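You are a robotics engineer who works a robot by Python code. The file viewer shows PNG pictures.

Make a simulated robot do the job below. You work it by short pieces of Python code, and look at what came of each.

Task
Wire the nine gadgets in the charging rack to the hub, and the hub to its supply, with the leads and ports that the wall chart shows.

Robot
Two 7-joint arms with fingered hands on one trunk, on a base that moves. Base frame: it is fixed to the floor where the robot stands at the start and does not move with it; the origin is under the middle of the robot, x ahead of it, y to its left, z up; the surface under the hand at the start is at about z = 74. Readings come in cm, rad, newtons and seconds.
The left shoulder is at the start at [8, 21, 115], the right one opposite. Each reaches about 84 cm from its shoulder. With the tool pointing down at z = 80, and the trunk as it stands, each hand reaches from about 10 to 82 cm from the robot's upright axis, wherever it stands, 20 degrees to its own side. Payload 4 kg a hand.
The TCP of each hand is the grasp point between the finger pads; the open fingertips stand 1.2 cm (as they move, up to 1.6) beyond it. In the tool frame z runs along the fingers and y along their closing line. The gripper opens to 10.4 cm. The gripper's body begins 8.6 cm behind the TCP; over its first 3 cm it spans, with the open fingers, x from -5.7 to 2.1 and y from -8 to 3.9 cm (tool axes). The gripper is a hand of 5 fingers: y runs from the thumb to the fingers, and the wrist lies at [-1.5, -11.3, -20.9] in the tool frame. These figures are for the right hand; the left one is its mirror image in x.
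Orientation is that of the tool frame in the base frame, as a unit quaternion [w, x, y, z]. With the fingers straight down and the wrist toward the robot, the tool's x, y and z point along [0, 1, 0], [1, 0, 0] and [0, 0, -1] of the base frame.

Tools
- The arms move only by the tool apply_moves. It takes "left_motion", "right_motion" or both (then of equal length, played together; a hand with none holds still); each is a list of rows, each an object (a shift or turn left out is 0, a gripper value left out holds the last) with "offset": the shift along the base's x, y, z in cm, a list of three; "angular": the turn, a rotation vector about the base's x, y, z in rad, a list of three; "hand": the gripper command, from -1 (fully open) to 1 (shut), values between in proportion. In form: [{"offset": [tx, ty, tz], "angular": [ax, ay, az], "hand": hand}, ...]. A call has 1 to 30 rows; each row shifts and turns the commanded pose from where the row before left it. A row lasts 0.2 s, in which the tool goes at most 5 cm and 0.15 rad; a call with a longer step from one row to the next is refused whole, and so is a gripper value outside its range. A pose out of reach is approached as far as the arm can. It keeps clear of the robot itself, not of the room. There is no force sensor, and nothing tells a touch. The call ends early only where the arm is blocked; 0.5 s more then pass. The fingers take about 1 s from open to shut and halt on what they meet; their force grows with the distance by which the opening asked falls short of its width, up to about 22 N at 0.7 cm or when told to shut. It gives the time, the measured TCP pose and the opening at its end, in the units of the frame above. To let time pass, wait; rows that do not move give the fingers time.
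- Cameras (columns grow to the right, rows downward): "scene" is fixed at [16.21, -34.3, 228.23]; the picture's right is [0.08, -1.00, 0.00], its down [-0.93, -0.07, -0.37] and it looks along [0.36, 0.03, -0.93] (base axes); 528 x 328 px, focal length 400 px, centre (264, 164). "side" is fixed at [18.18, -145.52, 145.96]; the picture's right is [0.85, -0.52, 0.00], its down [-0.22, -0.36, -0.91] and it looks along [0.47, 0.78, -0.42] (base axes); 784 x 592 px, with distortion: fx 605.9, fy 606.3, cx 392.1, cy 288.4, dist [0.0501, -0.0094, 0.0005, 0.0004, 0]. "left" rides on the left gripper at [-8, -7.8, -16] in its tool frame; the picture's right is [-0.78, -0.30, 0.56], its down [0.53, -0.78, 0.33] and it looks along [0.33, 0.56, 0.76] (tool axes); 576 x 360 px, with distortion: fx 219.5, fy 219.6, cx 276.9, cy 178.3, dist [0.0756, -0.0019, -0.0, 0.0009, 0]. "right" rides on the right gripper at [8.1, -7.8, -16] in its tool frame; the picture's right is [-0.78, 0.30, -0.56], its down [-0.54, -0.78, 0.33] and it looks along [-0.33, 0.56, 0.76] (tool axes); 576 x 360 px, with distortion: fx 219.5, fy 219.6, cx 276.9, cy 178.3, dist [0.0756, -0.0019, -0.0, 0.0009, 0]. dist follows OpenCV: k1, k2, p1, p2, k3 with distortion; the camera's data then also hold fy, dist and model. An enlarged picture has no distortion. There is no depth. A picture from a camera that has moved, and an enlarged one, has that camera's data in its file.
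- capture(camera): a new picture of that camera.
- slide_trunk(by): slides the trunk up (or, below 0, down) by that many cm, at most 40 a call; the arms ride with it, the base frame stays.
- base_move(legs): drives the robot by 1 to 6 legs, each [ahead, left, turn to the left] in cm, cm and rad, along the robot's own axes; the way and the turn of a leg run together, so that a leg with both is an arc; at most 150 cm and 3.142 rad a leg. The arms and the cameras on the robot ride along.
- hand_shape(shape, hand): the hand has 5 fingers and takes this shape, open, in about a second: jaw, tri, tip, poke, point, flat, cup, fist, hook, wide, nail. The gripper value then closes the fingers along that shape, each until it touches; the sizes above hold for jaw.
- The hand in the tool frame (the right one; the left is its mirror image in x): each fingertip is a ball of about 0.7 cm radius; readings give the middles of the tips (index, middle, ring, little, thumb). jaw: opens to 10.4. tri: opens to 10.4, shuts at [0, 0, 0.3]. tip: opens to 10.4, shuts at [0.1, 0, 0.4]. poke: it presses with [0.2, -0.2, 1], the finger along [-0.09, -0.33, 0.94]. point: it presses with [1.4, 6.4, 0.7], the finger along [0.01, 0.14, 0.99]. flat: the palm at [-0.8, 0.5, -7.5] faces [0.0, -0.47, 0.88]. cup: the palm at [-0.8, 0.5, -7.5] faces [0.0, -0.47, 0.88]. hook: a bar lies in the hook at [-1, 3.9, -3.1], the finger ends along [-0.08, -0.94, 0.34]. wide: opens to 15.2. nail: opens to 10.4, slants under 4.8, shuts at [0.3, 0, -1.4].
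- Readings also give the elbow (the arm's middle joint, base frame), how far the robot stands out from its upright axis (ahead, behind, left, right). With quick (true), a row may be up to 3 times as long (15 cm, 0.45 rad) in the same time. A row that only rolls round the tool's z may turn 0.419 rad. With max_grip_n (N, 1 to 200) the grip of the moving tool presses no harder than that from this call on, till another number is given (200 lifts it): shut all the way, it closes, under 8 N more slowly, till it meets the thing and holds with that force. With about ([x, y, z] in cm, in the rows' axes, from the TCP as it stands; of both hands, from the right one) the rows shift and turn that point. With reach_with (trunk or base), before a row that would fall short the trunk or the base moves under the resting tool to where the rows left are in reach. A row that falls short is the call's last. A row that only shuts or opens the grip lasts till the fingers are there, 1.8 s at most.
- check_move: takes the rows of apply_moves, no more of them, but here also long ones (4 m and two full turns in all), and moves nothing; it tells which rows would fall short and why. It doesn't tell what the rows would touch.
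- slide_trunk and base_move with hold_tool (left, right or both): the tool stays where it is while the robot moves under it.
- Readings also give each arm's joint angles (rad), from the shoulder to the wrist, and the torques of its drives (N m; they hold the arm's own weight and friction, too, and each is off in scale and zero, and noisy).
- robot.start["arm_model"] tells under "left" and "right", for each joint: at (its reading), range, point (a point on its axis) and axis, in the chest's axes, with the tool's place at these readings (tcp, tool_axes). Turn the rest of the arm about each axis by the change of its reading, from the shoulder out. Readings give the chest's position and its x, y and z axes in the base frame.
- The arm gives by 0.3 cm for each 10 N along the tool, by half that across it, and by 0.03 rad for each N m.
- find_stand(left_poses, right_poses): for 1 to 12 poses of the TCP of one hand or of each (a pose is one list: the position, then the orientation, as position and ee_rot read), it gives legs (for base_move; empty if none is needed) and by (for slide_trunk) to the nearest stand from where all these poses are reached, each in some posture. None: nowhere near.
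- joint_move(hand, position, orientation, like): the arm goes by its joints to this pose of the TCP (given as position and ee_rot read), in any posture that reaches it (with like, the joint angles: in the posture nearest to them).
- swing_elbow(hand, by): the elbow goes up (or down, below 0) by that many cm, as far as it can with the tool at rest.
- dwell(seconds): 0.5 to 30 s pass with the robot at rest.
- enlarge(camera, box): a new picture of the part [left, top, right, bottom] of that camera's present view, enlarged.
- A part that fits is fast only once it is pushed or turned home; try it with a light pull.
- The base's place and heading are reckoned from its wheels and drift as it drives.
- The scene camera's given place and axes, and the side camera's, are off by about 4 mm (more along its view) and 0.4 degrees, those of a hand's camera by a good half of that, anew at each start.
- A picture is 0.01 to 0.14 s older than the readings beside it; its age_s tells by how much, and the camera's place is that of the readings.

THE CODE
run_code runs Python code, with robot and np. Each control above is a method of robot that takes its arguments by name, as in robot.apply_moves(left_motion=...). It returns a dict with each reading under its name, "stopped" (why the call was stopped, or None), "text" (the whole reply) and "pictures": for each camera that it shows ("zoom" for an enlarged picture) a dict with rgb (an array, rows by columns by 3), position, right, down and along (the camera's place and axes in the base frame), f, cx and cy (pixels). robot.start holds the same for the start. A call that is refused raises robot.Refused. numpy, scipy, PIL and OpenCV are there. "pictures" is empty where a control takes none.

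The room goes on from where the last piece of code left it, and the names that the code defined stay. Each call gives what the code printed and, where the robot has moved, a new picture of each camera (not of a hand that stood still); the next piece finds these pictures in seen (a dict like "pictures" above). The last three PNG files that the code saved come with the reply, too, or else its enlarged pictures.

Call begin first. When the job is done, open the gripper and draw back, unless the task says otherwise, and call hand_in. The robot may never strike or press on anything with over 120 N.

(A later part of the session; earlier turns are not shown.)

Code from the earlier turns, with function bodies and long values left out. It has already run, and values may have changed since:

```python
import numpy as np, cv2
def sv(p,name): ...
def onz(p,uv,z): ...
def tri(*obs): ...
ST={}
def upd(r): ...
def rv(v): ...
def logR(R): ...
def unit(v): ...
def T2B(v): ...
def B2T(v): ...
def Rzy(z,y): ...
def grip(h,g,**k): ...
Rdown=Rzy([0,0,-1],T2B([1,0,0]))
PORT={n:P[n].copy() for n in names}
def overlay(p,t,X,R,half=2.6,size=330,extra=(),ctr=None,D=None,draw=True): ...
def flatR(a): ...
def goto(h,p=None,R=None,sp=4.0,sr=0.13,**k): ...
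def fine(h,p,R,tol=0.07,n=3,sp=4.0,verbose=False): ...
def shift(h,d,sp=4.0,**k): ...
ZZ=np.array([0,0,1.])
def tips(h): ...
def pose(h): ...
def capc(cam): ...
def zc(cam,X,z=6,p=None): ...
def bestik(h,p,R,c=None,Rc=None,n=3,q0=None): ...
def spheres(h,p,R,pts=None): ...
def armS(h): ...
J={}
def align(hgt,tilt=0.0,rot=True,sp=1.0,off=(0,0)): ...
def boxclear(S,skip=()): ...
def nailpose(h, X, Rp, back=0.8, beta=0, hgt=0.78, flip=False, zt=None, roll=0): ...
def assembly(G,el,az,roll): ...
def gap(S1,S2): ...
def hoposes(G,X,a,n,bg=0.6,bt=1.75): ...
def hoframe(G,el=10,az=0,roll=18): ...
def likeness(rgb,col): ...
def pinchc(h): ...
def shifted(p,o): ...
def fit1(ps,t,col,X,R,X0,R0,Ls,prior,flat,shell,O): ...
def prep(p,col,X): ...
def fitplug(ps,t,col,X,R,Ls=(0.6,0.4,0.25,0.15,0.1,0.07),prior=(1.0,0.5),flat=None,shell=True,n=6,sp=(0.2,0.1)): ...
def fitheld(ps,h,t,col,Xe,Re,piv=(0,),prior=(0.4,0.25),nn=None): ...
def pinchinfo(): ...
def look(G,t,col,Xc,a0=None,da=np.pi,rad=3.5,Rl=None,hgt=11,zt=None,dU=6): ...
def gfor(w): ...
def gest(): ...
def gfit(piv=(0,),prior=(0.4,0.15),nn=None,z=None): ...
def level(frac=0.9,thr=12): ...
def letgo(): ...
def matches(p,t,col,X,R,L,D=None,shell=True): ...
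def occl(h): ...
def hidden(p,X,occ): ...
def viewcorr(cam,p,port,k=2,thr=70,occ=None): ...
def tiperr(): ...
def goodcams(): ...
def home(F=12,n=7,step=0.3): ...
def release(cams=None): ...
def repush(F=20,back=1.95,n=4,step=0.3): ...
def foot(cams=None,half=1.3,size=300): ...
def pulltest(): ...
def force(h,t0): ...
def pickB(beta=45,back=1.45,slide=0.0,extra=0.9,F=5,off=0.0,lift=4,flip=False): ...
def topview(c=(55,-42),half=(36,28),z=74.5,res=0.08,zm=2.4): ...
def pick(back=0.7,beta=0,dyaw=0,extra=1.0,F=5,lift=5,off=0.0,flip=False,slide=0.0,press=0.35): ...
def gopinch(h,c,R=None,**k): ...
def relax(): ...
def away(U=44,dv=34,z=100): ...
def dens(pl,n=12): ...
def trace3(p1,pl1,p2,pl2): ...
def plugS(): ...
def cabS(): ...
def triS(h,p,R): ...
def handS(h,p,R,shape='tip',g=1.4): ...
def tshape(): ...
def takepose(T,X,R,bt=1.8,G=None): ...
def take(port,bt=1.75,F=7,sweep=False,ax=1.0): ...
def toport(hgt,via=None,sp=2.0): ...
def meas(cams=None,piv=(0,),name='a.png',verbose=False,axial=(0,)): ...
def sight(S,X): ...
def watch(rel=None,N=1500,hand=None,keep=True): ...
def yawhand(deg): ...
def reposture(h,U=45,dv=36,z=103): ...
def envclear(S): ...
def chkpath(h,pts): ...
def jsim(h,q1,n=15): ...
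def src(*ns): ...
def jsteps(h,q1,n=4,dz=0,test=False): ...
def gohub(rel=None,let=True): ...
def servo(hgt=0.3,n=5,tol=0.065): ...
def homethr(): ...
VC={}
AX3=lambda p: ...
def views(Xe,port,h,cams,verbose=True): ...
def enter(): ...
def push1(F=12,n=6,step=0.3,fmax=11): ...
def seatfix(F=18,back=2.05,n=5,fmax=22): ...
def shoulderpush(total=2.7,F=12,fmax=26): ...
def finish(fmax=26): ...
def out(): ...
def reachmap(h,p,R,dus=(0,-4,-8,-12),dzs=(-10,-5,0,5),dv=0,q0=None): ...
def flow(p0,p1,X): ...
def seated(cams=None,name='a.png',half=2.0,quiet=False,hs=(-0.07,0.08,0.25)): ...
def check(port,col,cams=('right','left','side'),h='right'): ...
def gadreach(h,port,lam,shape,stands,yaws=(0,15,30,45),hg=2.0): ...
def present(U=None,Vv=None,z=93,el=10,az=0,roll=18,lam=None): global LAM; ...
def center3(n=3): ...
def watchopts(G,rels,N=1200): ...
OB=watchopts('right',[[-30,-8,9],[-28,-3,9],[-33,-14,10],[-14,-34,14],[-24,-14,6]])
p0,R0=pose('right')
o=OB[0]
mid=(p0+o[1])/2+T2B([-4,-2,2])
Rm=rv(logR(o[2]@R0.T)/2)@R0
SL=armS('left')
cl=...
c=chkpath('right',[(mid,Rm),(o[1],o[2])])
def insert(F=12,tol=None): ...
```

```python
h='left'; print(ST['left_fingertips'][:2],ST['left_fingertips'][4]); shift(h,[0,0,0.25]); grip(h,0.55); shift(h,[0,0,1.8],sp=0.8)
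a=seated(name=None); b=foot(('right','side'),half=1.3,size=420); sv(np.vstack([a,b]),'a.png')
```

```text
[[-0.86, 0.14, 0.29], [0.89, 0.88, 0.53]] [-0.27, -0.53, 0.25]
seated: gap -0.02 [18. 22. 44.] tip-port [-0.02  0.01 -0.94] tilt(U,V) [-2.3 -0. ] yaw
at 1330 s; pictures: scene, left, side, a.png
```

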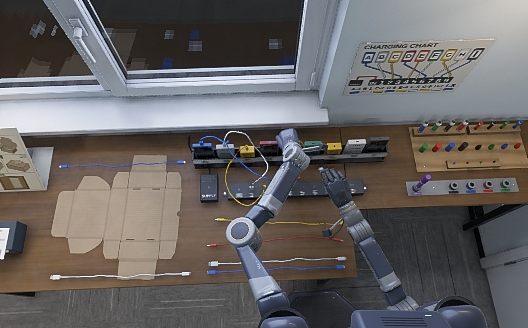

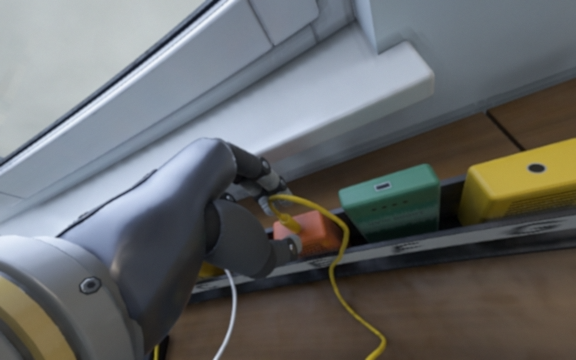

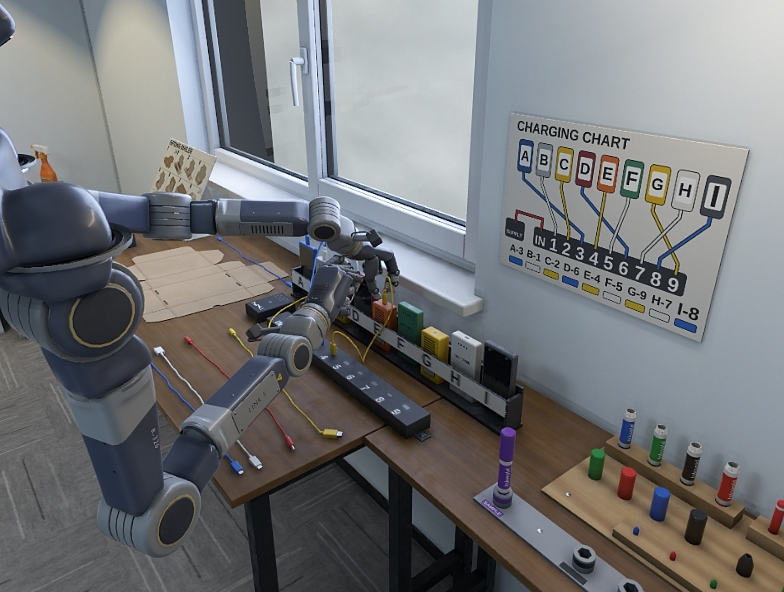

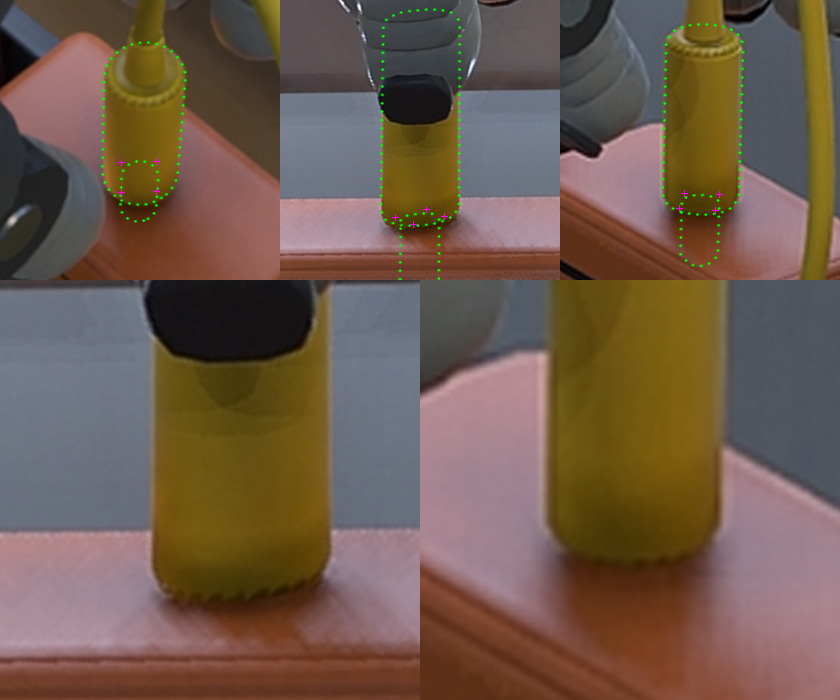

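```python
d=shoulderpush(total=1.8,fmax=22); shift(h,[0,0,float(np.clip(-J['f'][2]*0.03,0.1,0.8))]); grip(h,0.55); shift(h,[0,0,1.5],sp=0.8)
a=seated(name=None); b=foot(('right','side'),half=1.3,size=420); sv(np.vstack([a,b]),'a.png')
```

```text
push [[-1.0, -0.0], (5, 0.01, [-6.0, 0.0]), (7, 0.01, [-6.0, 1.0]), (11, 0.0, [-5.0, -1.0]), (6, 0.16, [3.0, 0.0]), (5, 0.17, [1.0, -1.0])] pinch z 1.64
seated: gap 0.28 [20. 31. 40.] tip-port [-0.02 -0.04 -0.64] tilt(U,V) [-3.7  0.5] yaw
at 1342 s; pictures: scene, side, a.png
```

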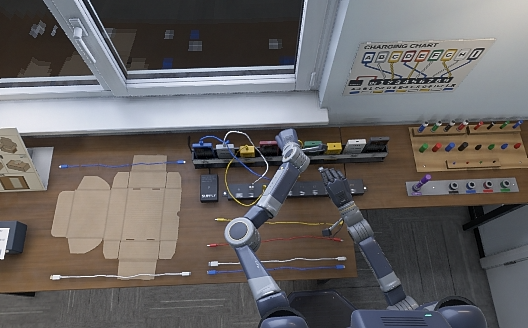

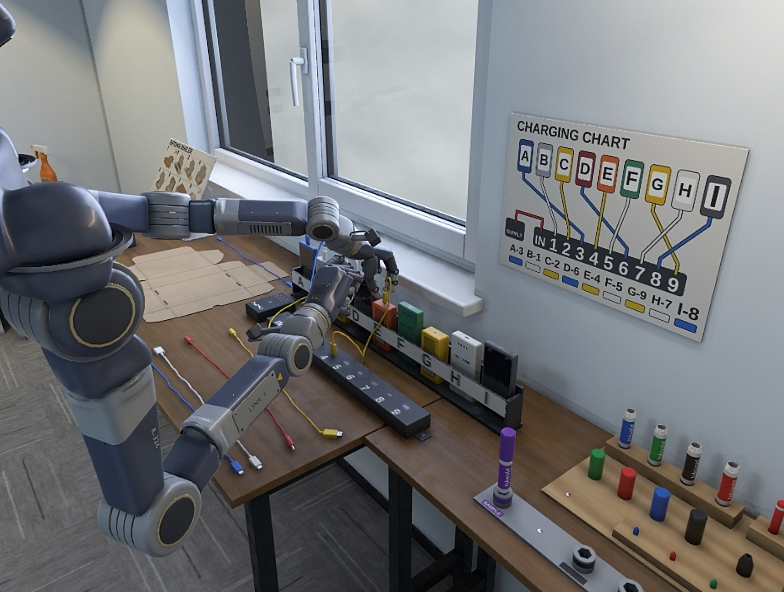

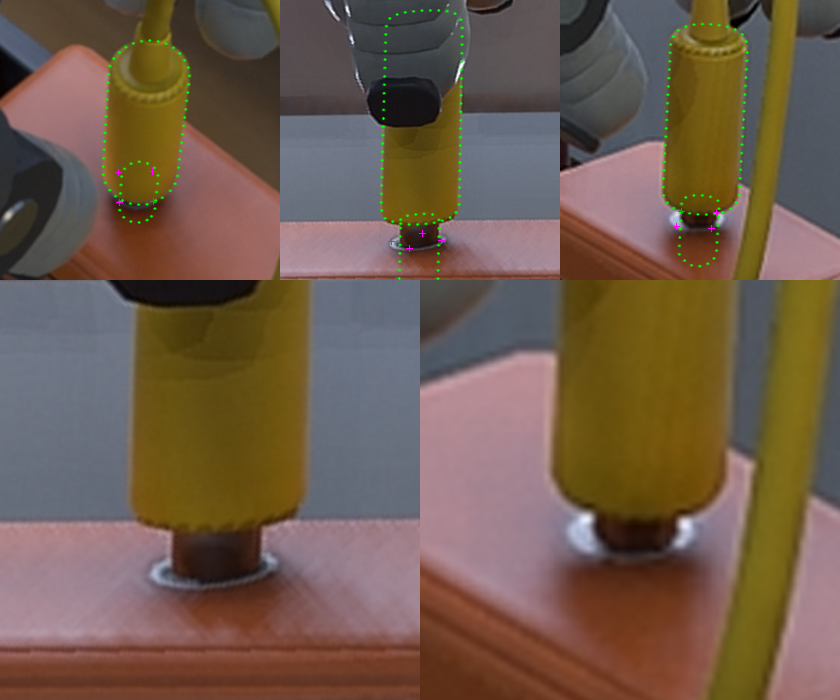

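```python
def seatB(F=14,back=2.0,n=6,fmax=20,dx=0.0):
    h=J['h']; X,R=J['X'].copy(),J['R'].copy(); p1,R1=pose(h)
    o=viewcorr(h,capc(h),J['port'],occ=None); e=np.mean([x[1] for x in o],0) if o else np.zeros(3); e[2]=0
    fine(h,p1+(X-back*R[:,2]-e-pinchc(h))-R1@[-dx,0.1,0],R1,n=2,sp=1)
    for i in range(3):
        t0=np.array(ST[h+'_joint torques']); grip(h,1.0,max_grip_n=4); f=np.array(ST[h+'_fingertips']); d=f[1,1]-f[0,1]; print('   tips',f[0],f[1],f[4],force(h,t0))
        ym=(max(f[0,1],f[1,1])*0.5+min(f[0,1],f[1,1])*0.5+f[4,1])/2+0.08
        if abs(d)<0.35 and abs(ym)<0.2: break
        grip(h,0.6); shift(h,R1[:,0]*np.sign(f[1,0]-f[0,0])*np.clip(d*0.3,-0.35,0.35)+R1[:,1]*ym*0.8,sp=0.2)
    else: print('   not centred'); return seated(name=None)
    grip(h,1.0,max_grip_n=F); seated(name=None,quiet=True); log=[]; nh=0
    for i in range(n):
        tl=np.degrees(B2T(J['R'][:,2])[:2]); cor=np.clip(np.radians(tl)*1.5,-0.12,0.12)*(np.abs(tl)>2)*(J['s'].sum()>45)
        shift(h,T2B([cor[0],cor[1],-0.22]),sp=0.11); f=force(h,t0); seated(name=None,quiet=True); g=J['X'][2]-PORT[J['port']][2]; tl=np.degrees(B2T(J['R'][:,2])[:2]); log.append((round(-f[2]),round(float(g),2),tl.round().tolist(),int(J['s'].sum())))
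        nh+=g<0.04
        if -f[2]>fmax or nh>1 or pinchc(h)[2]-PORT[J['port']][2]<1.3: break
    print('   fix',log); shift(h,[0,0,float(np.clip(-f[2]*0.02,0.05,0.4))]); grip(h,0.55); shift(h,[0,0,1.2],sp=0.8); return seated(name=None)
a=seatB(); b=foot(('right','side'),half=1.3,size=420); sv(np.vstack([a,b]),'a.png')
```

```text
tips [-0.8   0.46  0.41] [0.84 0.91 0.41] [-0.04 -0.91  0.32] [ 3.6 -1.1 -2.1]
   tips [-0.83  0.37  0.34] [0.84 0.74 0.44] [ 0.04 -0.99  0.39] [0.2 0.9 2.8]
   tips [-0.82  0.97  0.33] [0.95 0.78 0.4 ] [-0.02 -0.85  0.26] [1.1 0.1 0.5]
   fix [(2, 0.26, [-8.0, -2.0], 63), (4, 0.29, [-1.0, -2.0], 50), (6, 0.27, [-7.0, -2.0], 58), (9, 0.26, [-9.0, -3.0], 52), (10, 0.25, [-9.0, -3.0], 50), (10, 0.21, [-9.0, 0.0], 37)]
seated: gap 0.22 [17. 20. 38.] tip-port [ 0.01  0.01 -0.7 ] tilt(U,V) [-3.8  2.1] yaw
at 1361 s; pictures: scene, left, side, a.png
```

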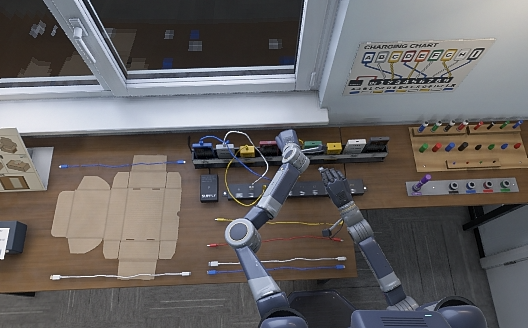

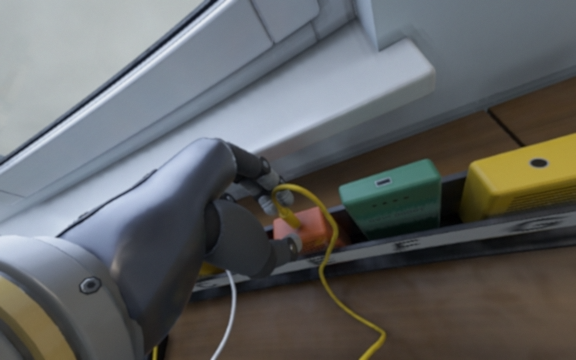

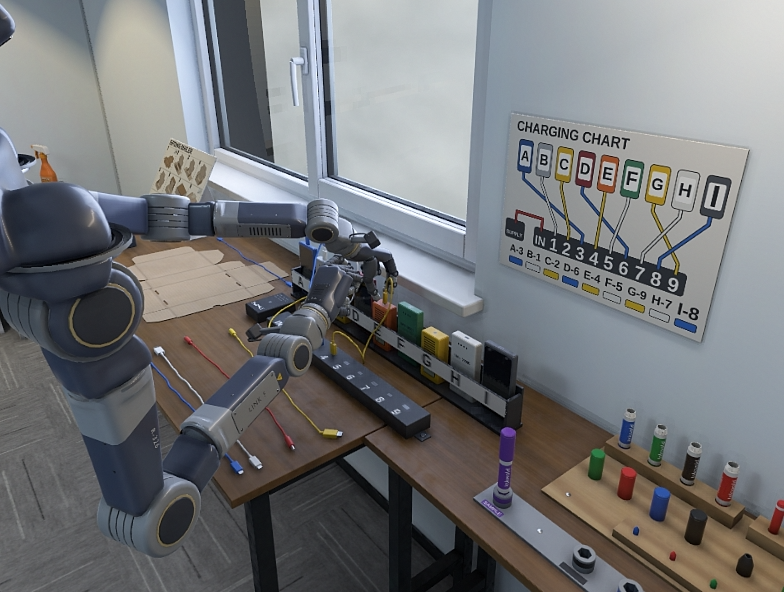

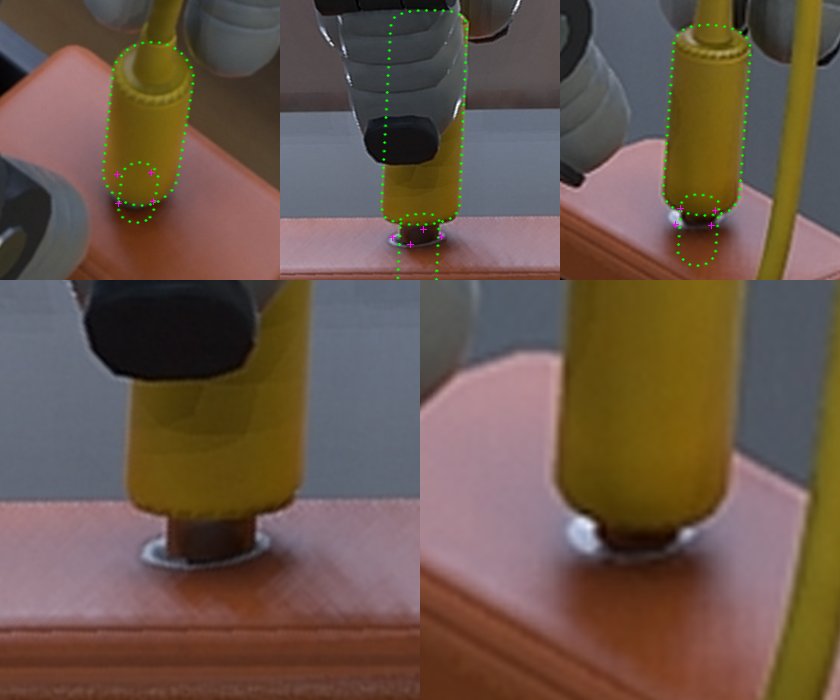

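```python
def seatB(F=20,back=2.1,n=9,fmax=24,dx=0.0):
    h=J['h']; X,R=J['X'].copy(),J['R'].copy(); p1,R1=pose(h)
    o=viewcorr(h,capc(h),J['port'],occ=None); e=np.mean([x[1] for x in o],0) if o else np.zeros(3); e[2]=0
    fine(h,p1+(X-back*R[:,2]-e-pinchc(h))-R1@[-dx,0.1,0],R1,n=2,sp=1)
    for i in range(4):
        t0=np.array(ST[h+'_joint torques']); grip(h,1.0,max_grip_n=4); f=np.array(ST[h+'_fingertips']); d=f[1,1]-f[0,1]; print('   tips',f[0],f[1],f[4],force(h,t0))
        ym=(f[0,1]*0.5+f[1,1]*0.5+f[4,1])/2+0.08
        if abs(d)<0.35 and abs(ym)<0.2: break
        grip(h,0.6); shift(h,R1[:,0]*np.sign(f[1,0]-f[0,0])*np.clip(d*0.3,-0.35,0.35)+R1[:,1]*ym*0.8,sp=0.2)
    else: print('   not centred'); return seated(name=None)
    grip(h,1.0,max_grip_n=F); im=seated(name=None); nh=0
    for i in range(n):
        tl=np.degrees(B2T(J['R'][:,2])[:2]); good=J['s'].sum()>35; cor=np.clip(np.radians(tl)*2.2,-0.25,0.25)*(np.abs(tl)>2)*good
        dz=-0.22 if np.abs(tl).max()<5 or not good else -0.05
        shift(h,T2B([cor[0],cor[1],dz]),sp=0.11); f=force(h,t0); im=seated(name=None,quiet=True); g=J['X'][2]-PORT[J['port']][2]; tl=np.degrees(B2T(J['R'][:,2])[:2]); print('   ',f,round(float(g),2),tl.round().tolist(),J['s'],round(pinchc(h)[2]-PORT[J['port']][2],2))
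        nh+=g<0.04
        if -f[2]>fmax or nh>1 or pinchc(h)[2]-PORT[J['port']][2]<1.25: break
    shift(h,[0,0,float(np.clip(-f[2]*0.02,0.05,0.4))]); grip(h,0.55); shift(h,[0,0,1.2],sp=0.8); return np.vstack([im,seated(name=None)])
a=seatB(); b=foot(('right','side'),half=1.3,size=420); sv(np.vstack([a,b]),'a.png')
```

```text
tips [-0.81  0.62  0.42] [0.88 0.93 0.41] [ 0.05 -1.03  0.28] [-1.5  0.2  0.6]
seated: gap 0.22 [ 4. 27. 15.] tip-port [-0.   -0.02 -0.7 ] tilt(U,V) [-5.6  0. ] yaw 
    [2.6 0.4 1.3] 0.23 [-10.0, 0.0] [ 1. 21. 13.] 2.0
    [ 6.1 -1.4 -3.5] 0.24 [-10.0, 2.0] [ 0. 22. 15.] 2.1
    [ 1.   0.3 -3.4] 0.26 [-9.0, 1.0] [ 0. 22. 13.] 2.06
    [ 1.2 -1.  -3.7] 0.25 [-9.0, 1.0] [ 0. 19. 12.] 1.86
    [ 6.6 -1.7 -6. ] 0.26 [-7.0, 1.0] [ 0. 13.  6.] 1.68
    [  6.9  -2.  -10.3] 0.25 [-7.0, 1.0] [ 0. 13.  7.] 1.79
    [ 5.  -1.  -7.7] 0.3 [-3.0, -1.0] [ 0. 11.  3.] 1.63
    [ 3.8  0.1 -9.9] 0.29 [-4.0, 1.0] [ 0. 11.  3.] 1.49
    [  7.4  -1.  -14.4] 0.32 [-2.0, -0.0] [0. 9. 2.] 1.47
seated: gap -0.29 [5. 0. 3.] tip-port [ 0.   -0.02 -1.21] tilt(U,V) [ 2.2 -1. ] yaw
at 1376 s; pictures: scene, left, side, a.png
```

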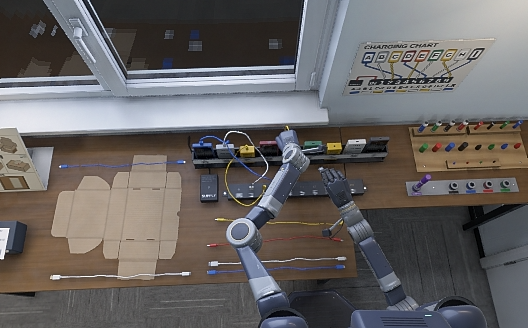

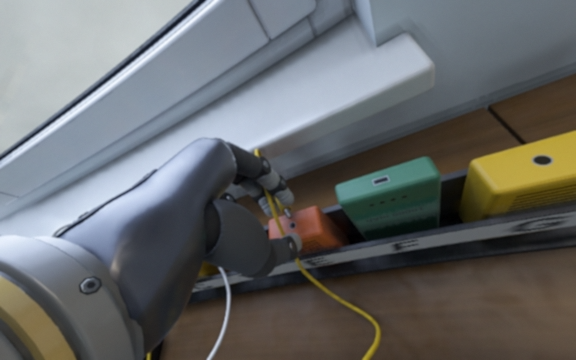

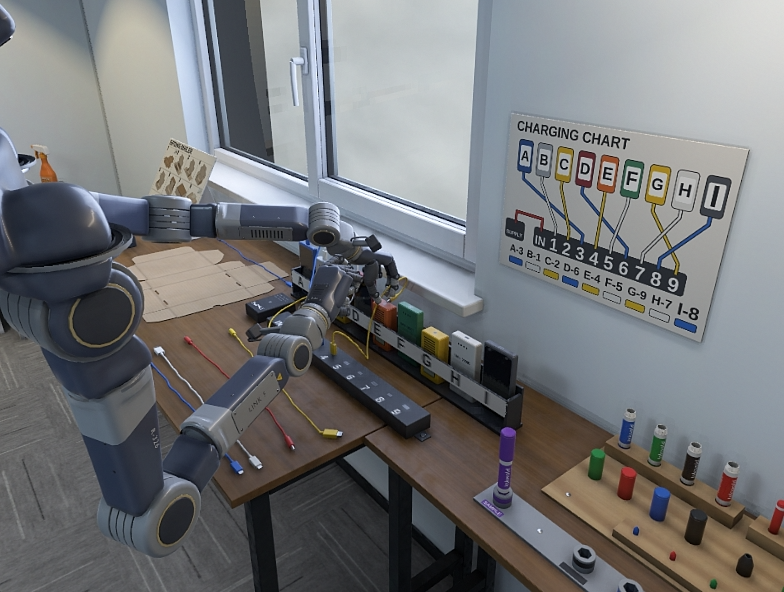

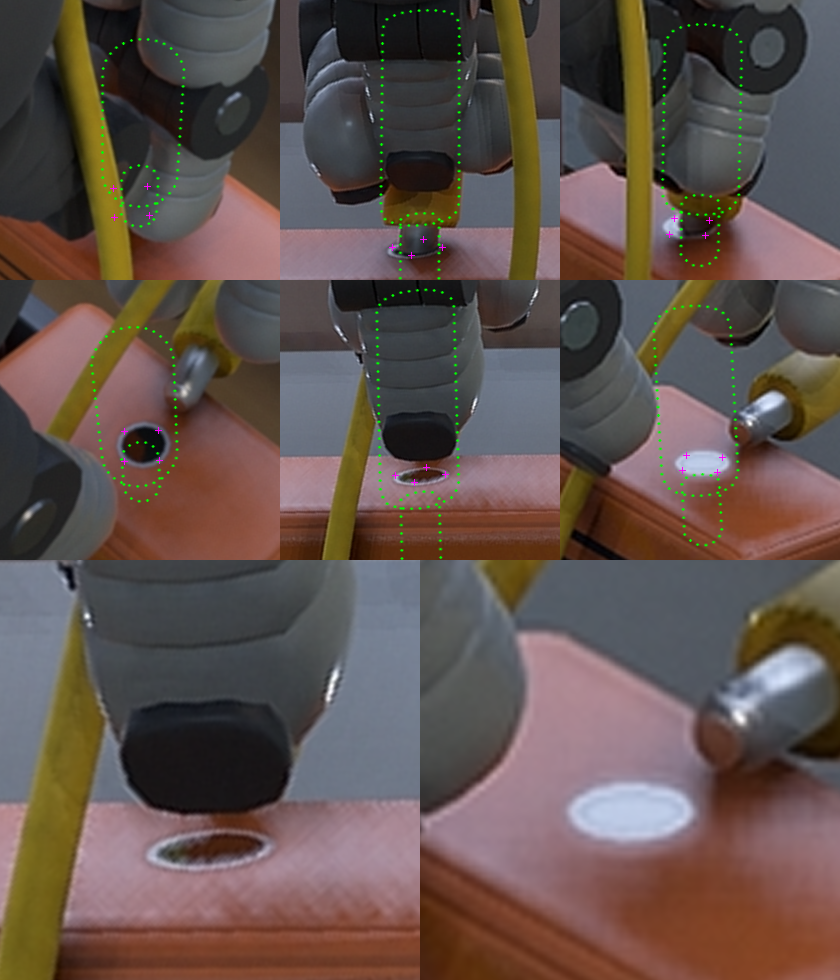

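```python
X=PORT['E']+T2B([2,0,2]); PA=zc('left',X,3); PS=zc('side',X,6); PB=zc('right',X,4)
sv(np.hstack([overlay(p,'B',X,np.eye(3),half=6,size=460,draw=False,ctr=X) for p in(PA,PS,PB)]),'a.png'); sv(overlay(zc('scene',X,6),'B',X,np.eye(3),half=8,size=460,draw=False,ctr=X),'b.png'); print([B2T(t-PORT['E']) for t in tips('left')],ST['left_fingertips'])
```

```text
[array([ 1.65, -0.7 ,  2.23]), array([-2.32, -0.58,  1.78])] [[-0.87, 1.92, 0.38], [0.86, 1.81, 0.48], [2.53, -0.62, -5.48], [3.56, -0.83, -6.19], [0.07, -1.96, 0.3]]
at 1376 s; pictures: a.png, b.png
```

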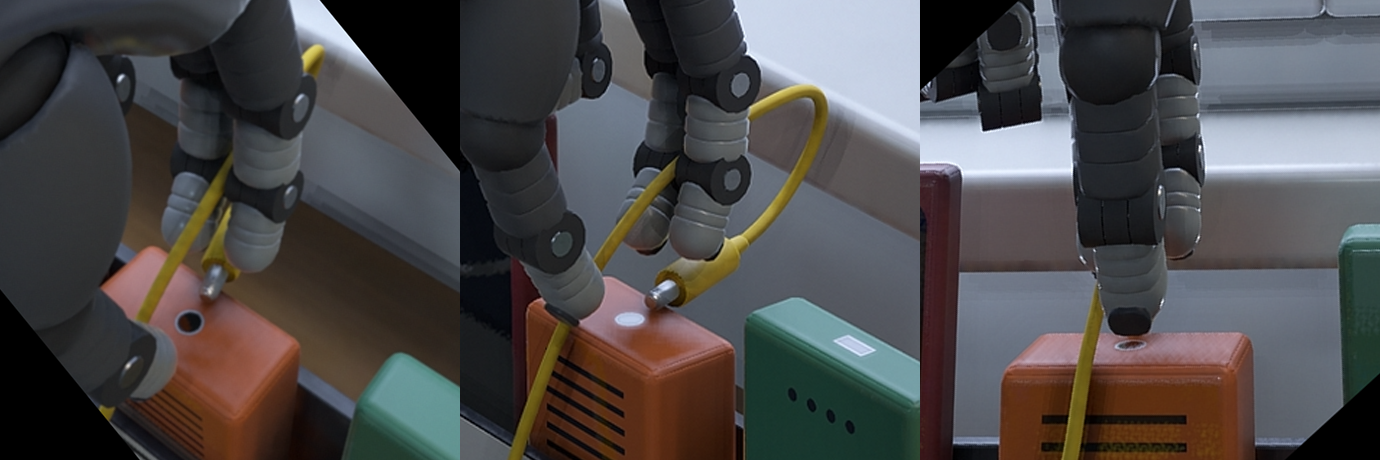

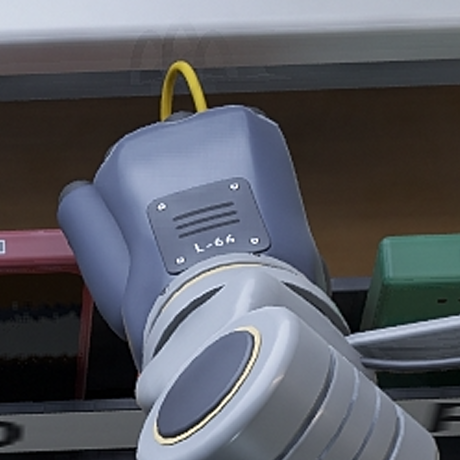

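```python
for U,Vv in((37,-63),(37,-58),(44,-62)):
    pg,Rg=nailpose('right',T2B([U,Vv,74.6]),flatR(T2B([0,-1,0])),back=0.7); sc,q,pts=bestik('right',pg,Rg,n=1,q0=[1.4,0.64,-2.1,2.0,0,-1.28,1.06]); print(U,Vv,round(sc,2),q.round(2))
shift('right',T2B([-8,-10,2]),sp=3)
shift('left',[0,0,0.8],sp=0.5); grip('left',1.0,max_grip_n=4); shift('left',T2B([-0.5,-1,6]),sp=0.7); upd(robot.dwell(seconds=1))
X=pinchc('left')+T2B([2,0,-2]); sv(np.hstack([overlay(zc(k,X,z),'B',X,np.eye(3),half=8,size=420,draw=False,ctr=X) for k,z in(('left',2),('side',6),('right',4))]),'a.png')
```

```text
37 -63 0.58 [ 0.82  0.38 -1.99  1.78 -0.26 -1.4   1.27]
37 -58 0.8 [ 0.89 -0.36 -1.51  1.66 -0.75 -1.11  0.7 ]
44 -62 0.74 [ 0.34  0.21 -1.18  1.6  -0.31 -1.27  0.93]
at 1388 s; pictures: scene, right, left, side, a.png
```

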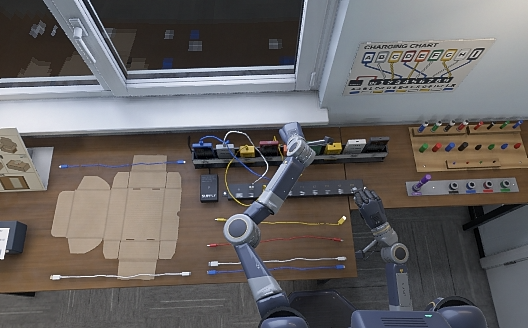

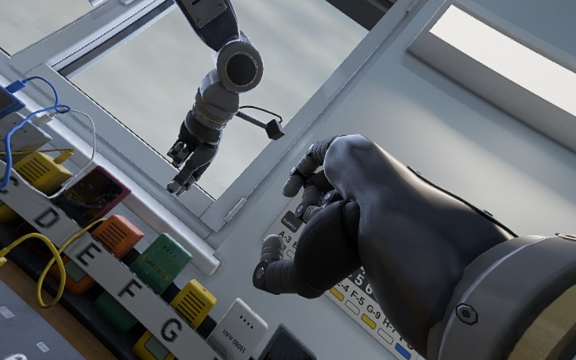

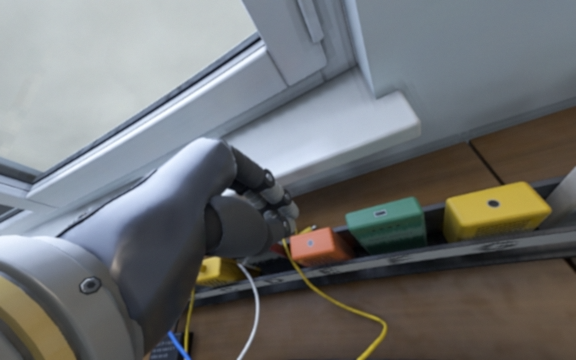

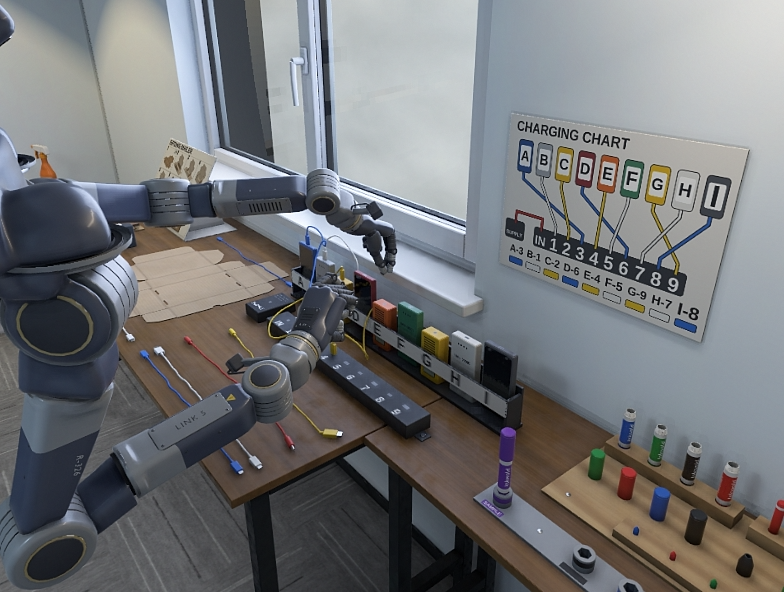

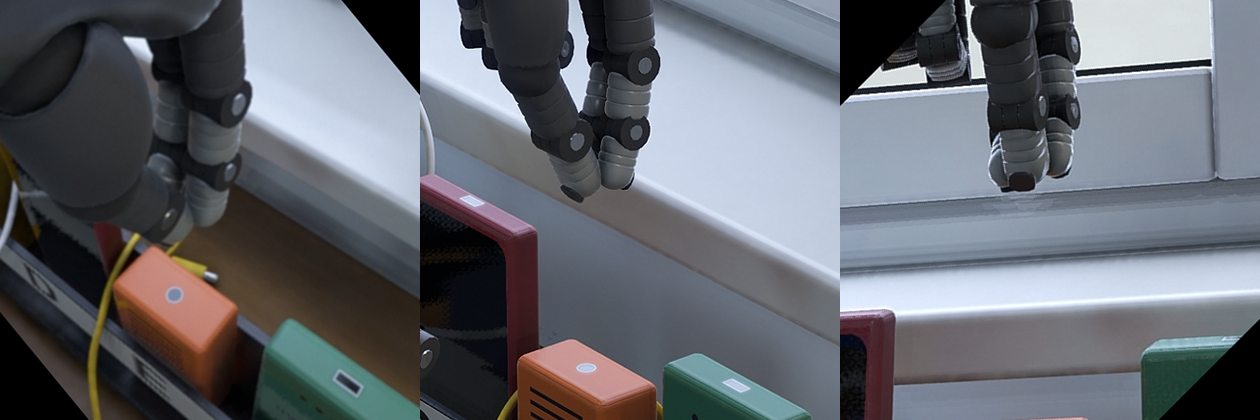

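```python
shift('left',T2B([-7,5,3]),sp=2.5); shift('right',T2B([-3,-8,4]),sp=3)
X=T2B([70,-49,80]); PA=zc('left',X,2); PB=zc('right',X,3); PS=zc('side',X,6); sv(PA,'a.png'); sv(PB,'b.png'); sv(PS,'c.png')
```

```text
at 1397 s; pictures: scene, right, left, side, a.png, b.png, c.png
```

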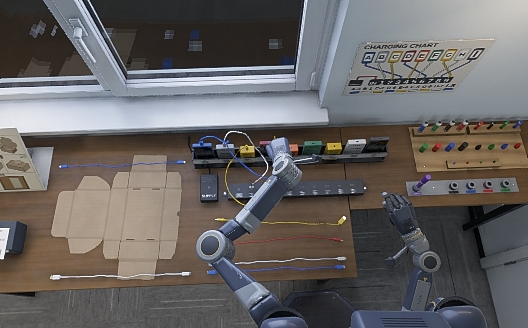

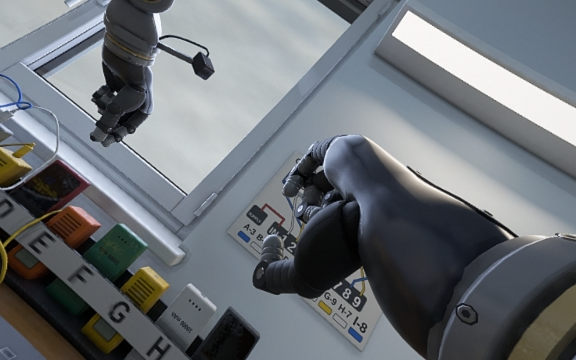

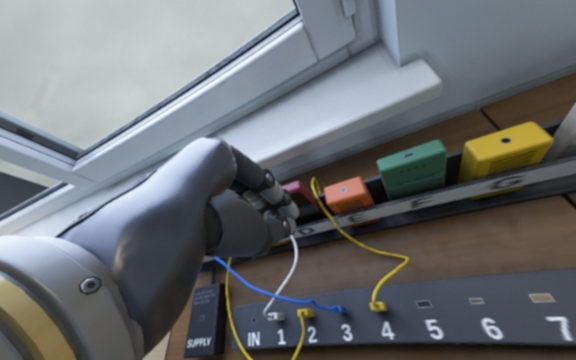

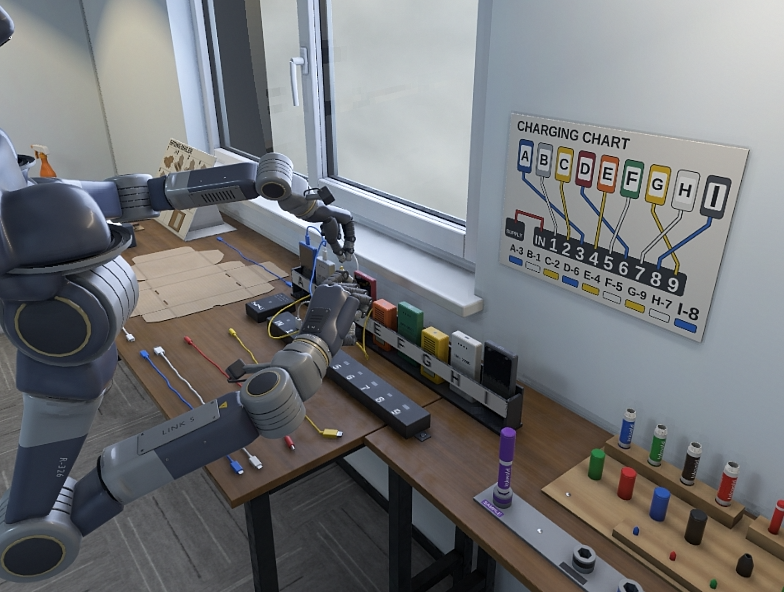

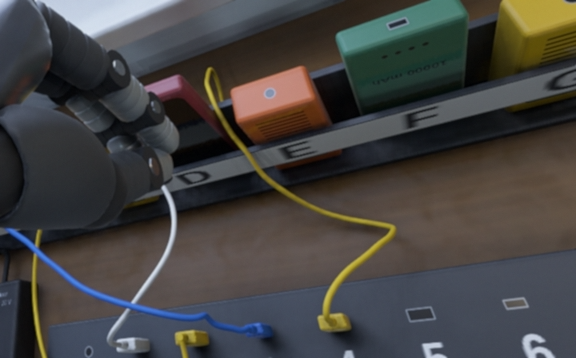

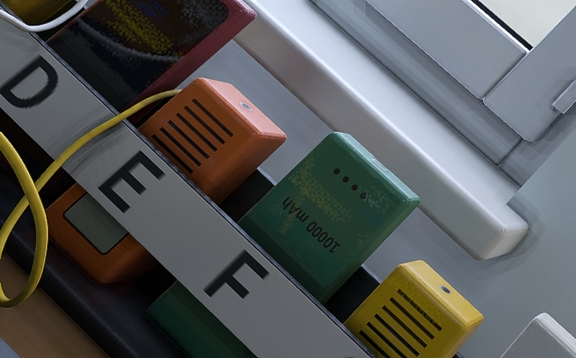

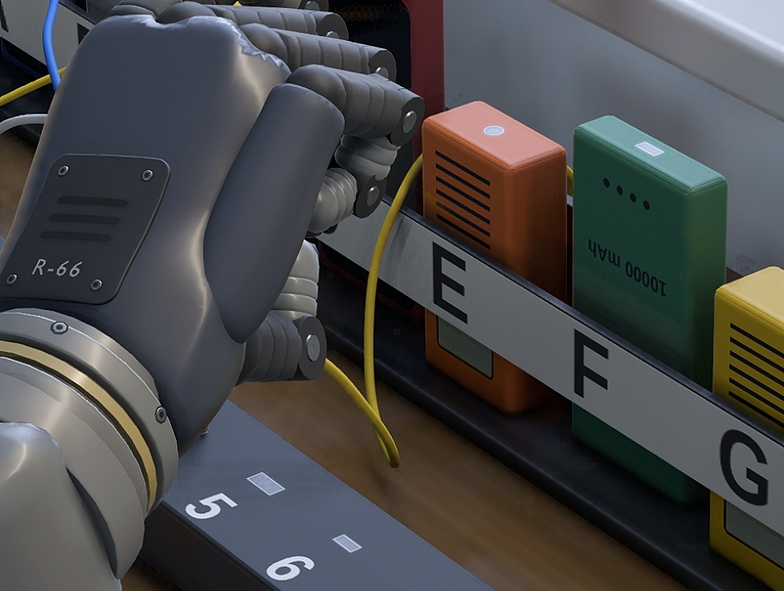

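```python
shift('right',T2B([-4,-8,4]),sp=3); goto('right',T2B([46,-92,100]),Rdown); print(ST['right_joint angles'])
PA=zc('left',T2B([77,-47,80]),4); p0,R0=pose('left'); goto('left',p0+T2B([2,-12,-2]),R0,sp=3); PB=zc('left',T2B([77,-47,80]),4); print(B2T(PA['position']),B2T(PB['position']))
goto('left',p0+T2B([2,12,-2]),R0,sp=3); PC=zc('left',T2B([77,-47,80]),4); print(B2T(PC['position']))
sv(PA,'a.png'); sv(PB,'b.png'); sv(PC,'c.png')
```

```text
[0.571, 0.618, -0.159, 2.066, -2.763, 2.009, 3.023]
[ 58.62 -53.65 113.76] [ 60.81 -65.67 111.86]
[ 60.9  -41.68 111.42]
at 1410 s; pictures: scene, right, left, side, a.png, b.png, c.png
```

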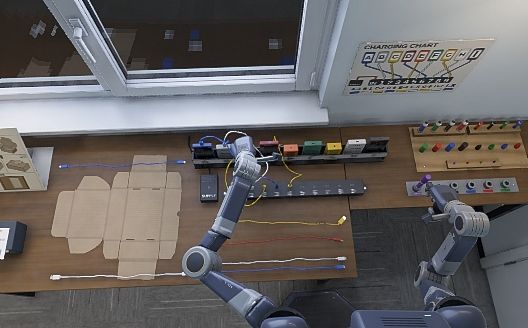

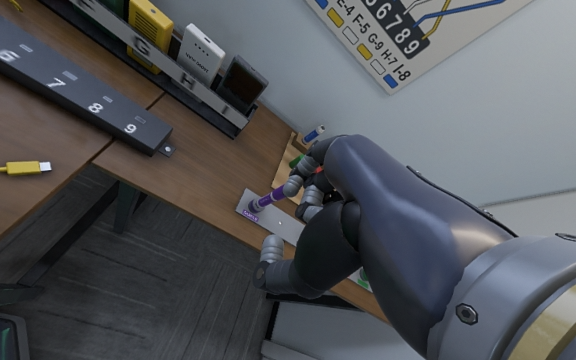

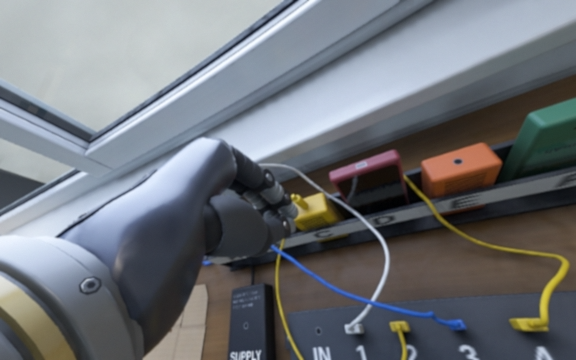

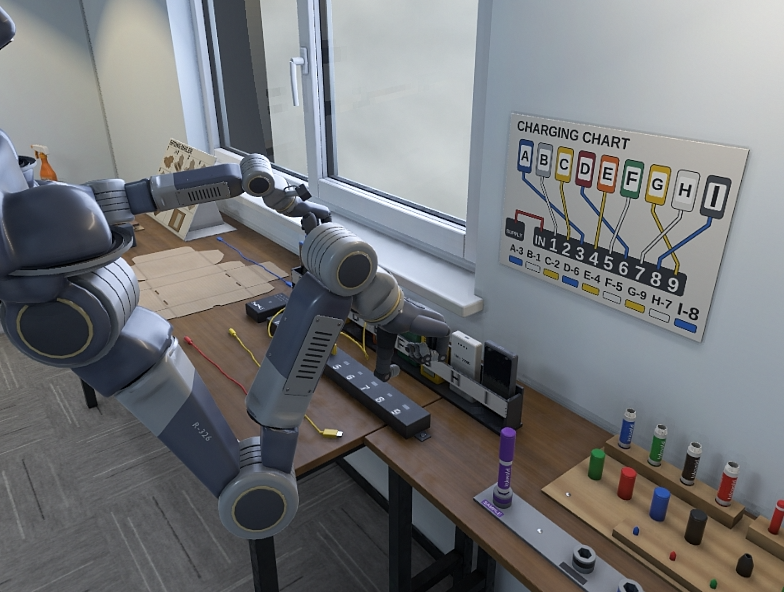

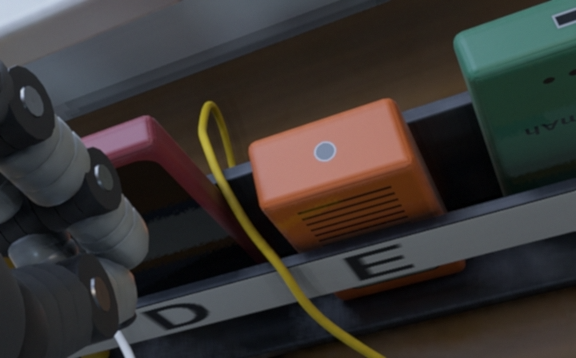

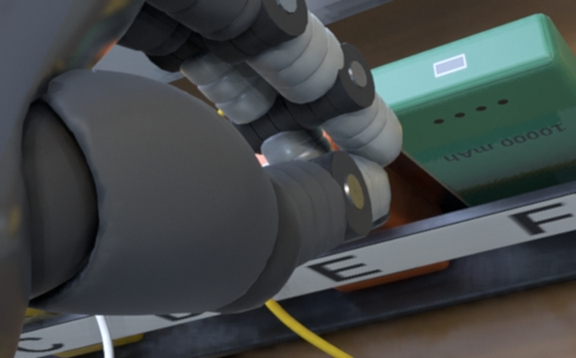

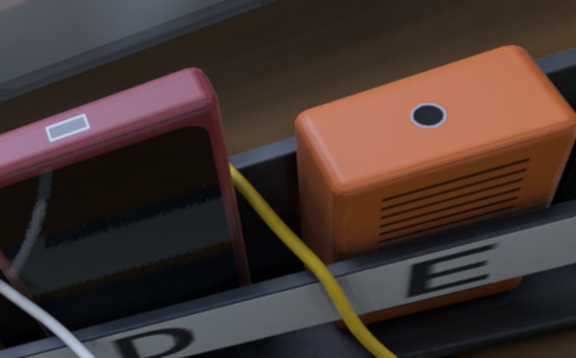

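```python
shift('left',T2B([-4,0,6]),sp=3); reposture('right',U=44,dv=34,z=104)
PS=zc('scene',T2B([77,-47,82]),6)
for uv in((222,185),(208,155),(203,130),(206,108),(215,110),(225,135)): print(uv,B2T(onz(PA,uv,84.5)),B2T(onz(PA,uv,82.5)))
im=cv2.resize(PS['rgb'][84:244,184:344],(800,800),interpolation=cv2.INTER_CUBIC); sv(im,'a.png')
```

```text
goto err right [-0.2  -0.02  2.78] [0. 0. 0.] ['right hand out of reach, approached as far as the arm can: row 1 (row 1: joint 6, 7 at its end (1 is at the shoulder); short by 2.7 cm and 0.0 rad)']
[1.435, 1.234, -1.052, 2.032, 1.18, -1.587, 0.4] [  10.59 -110.51  107.86]
(222, 185) [ 75.21 -45.23  84.5 ] [ 76.34 -44.65  82.5 ]
(208, 155) [ 76.69 -44.9   84.5 ] [ 77.93 -44.3   82.5 ]
(203, 130) [ 77.89 -44.89  84.5 ] [ 79.21 -44.29  82.5 ]
(206, 108) [ 78.86 -45.19  84.5 ] [ 80.24 -44.61  82.5 ]
(215, 110) [ 78.62 -45.54  84.5 ] [ 79.98 -44.99  82.5 ]
(225, 135) [ 77.32 -45.74  84.5 ] [ 78.6 -45.2  82.5]
at 1423 s; pictures: scene, right, left, side, a.png
```

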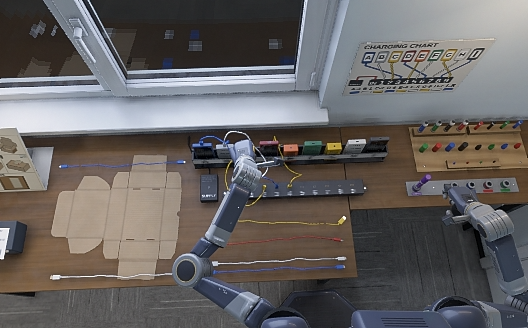

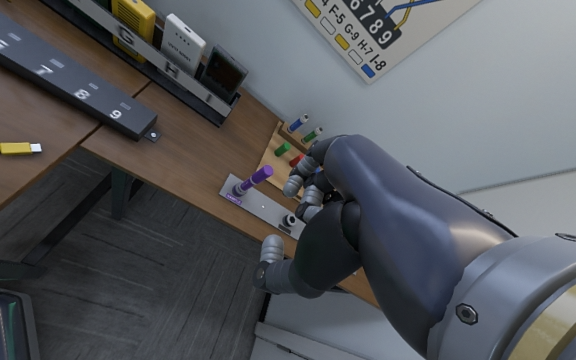

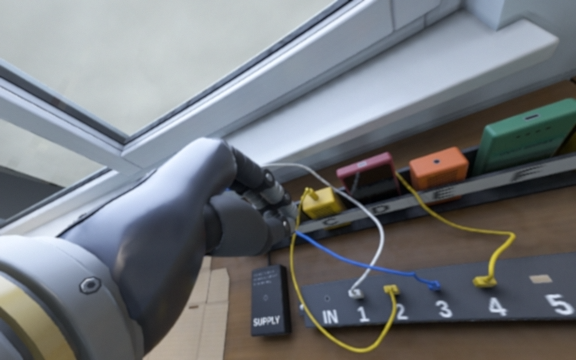

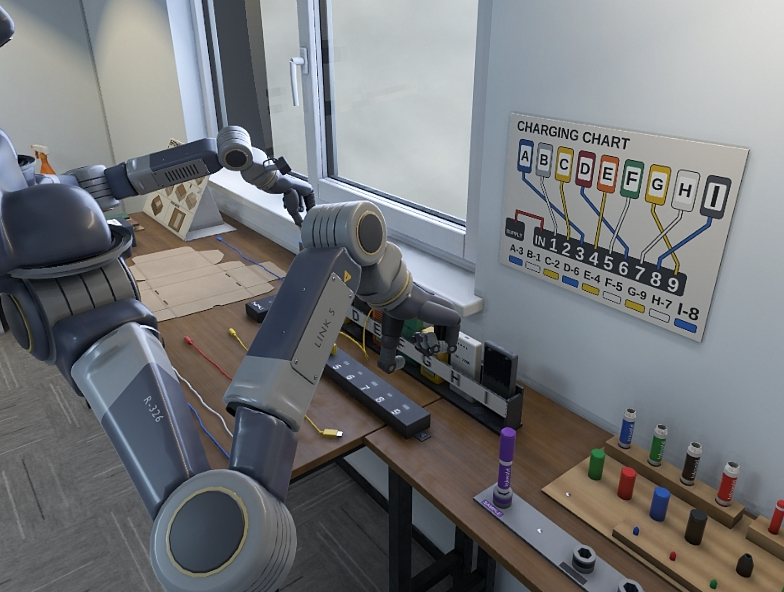

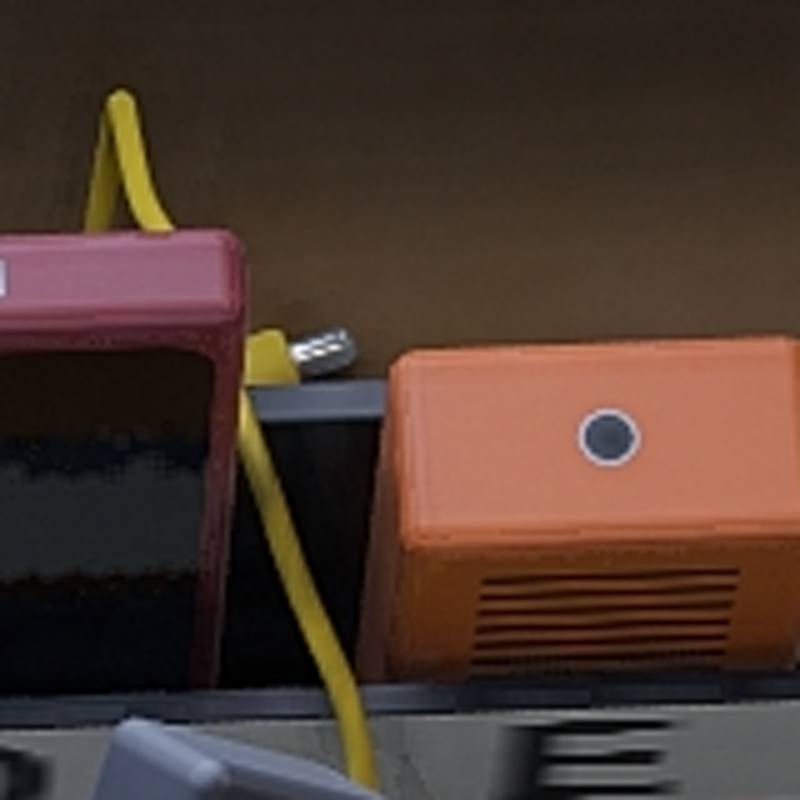

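```python
print(B2T(tri((PA,(206,106)),(PS,(208,103)))[0]) if isinstance(tri((PA,(206,106)),(PS,(208,103))),tuple) else B2T(tri((PA,(206,106)),(PS,(208,103)))))
PS2=zc('side',T2B([70,-49,80]),6); PL=zc('left',T2B([69,-49,80]),3); sv(PL,'a.png')
```

```text
[ 83.05 -43.61  78.82]
at 1427 s; pictures: a.png
```

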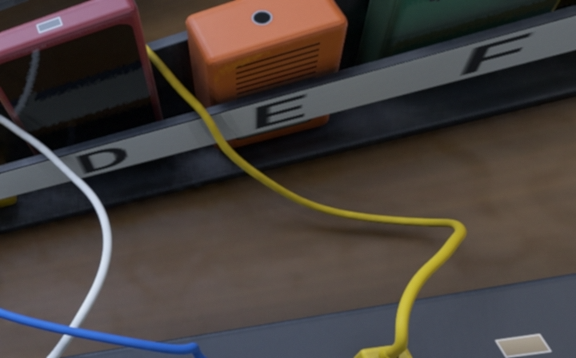

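```python
CY=trace3(PL,[(192,100),(207,118),(222,146),(250,170),(290,195),(340,213),(400,221),(450,223),(461,230)],PS2,[(420,160),(398,200),(380,250),(371,300),(369,370),(377,425),(388,455),(395,463)])
print(np.array([B2T(x) for x in CY[::3]]).round(1))
def cordpose(h,c,y,lean,leandir):
    b=np.radians(lean); R=Rzy(-np.cos(b)*ZZ-np.sin(b)*unit(leandir),unit(y)); return c-R@[0,0,0.3],R
for i in(12,16,20,24):
    c=CY[i]; d=unit(CY[i-3]-CY[i+3]); dh=unit([d[0],d[1],0]); y=np.cross(dh,ZZ)
    for ln in(15,30):
        p,R=cordpose('left',c,y,ln,-dh); S=handS('left',p,R,'tri',1.9); print(i,B2T(c),B2T(d),ln,boxclear(S),round(gap(S,plugS()),1),round(bestik('left',p,R,n=2,q0=ST['left_joint angles'])[0],2))
```

```text
[[ 72.9 -45.8  82.9]
 [ 72.9 -45.9  82.4]
 [ 72.3 -46.2  81.9]
 [ 71.8 -46.3  81. ]
 [ 71.4 -46.4  80.2]
 [ 70.9 -46.8  79.4]
 [ 69.9 -47.5  78.7]
 [ 69.4 -48.2  77.7]
 [ 68.9 -49.   76.9]
 [ 68.4 -49.9  76.2]
 [ 68.3 -50.5  75.5]
 [ 67.5 -51.9  75.9]
 [ 67.3 -52.5  75.7]
 [ 66.9 -53.2  76.1]
 [ 66.4 -54.   76.5]
 [ 66.1 -54.1  76.6]]
12 [ 71.39 -46.43  80.15] [0.5  0.29 0.82] 15 {'E': -0.99, 'rack': -0.92, 'D': 0.5, 'rackback': 0.94} 6.6 0.52
12 [ 71.39 -46.43  80.15] [0.5  0.29 0.82] 30 {'E': -0.95, 'rack': -0.92, 'rackback': 1.63, 'D': 2.01} 5.6 0.83
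16 [ 70.58 -47.04  79.21] [0.46 0.46 0.76] 15 {'rack': -0.95, 'E': -0.95, 'rackback': 0.8, 'D': 1.15} 5.2 0.71
16 [ 70.58 -47.04  79.21] [0.46 0.46 0.76] 30 {'rack': -0.95, 'E': -0.95, 'rackback': 1.34, 'F': 2.55} 4.4 0.89
20 [ 69.77 -47.93  77.98] [0.39 0.53 0.76] 15 {'rack': -0.97, 'E': -0.95, 'rackback': 1.15, 'D': 2.2} 3.7 0.77
20 [ 69.77 -47.93  77.98] [0.39 0.53 0.76] 30 {'rack': -0.97, 'E': -0.95, 'rackback': 1.61, 'F': 2.18} 2.6 0.88
24 [ 68.93 -49.05  76.86] [0.42 0.69 0.59] 15 {'rack': -0.97, 'E': -0.93, 'rackback': 1.75, 'table': 1.79} 2.1 0.79
24 [ 68.93 -49.05  76.86] [0.42 0.69 0.59] 30 {'rack': -0.95, 'E': -0.53, 'table': 1.59, 'hub': 1.89} 1.4 0.86
at 1427 s; pictures: none, as the robot has not moved
```

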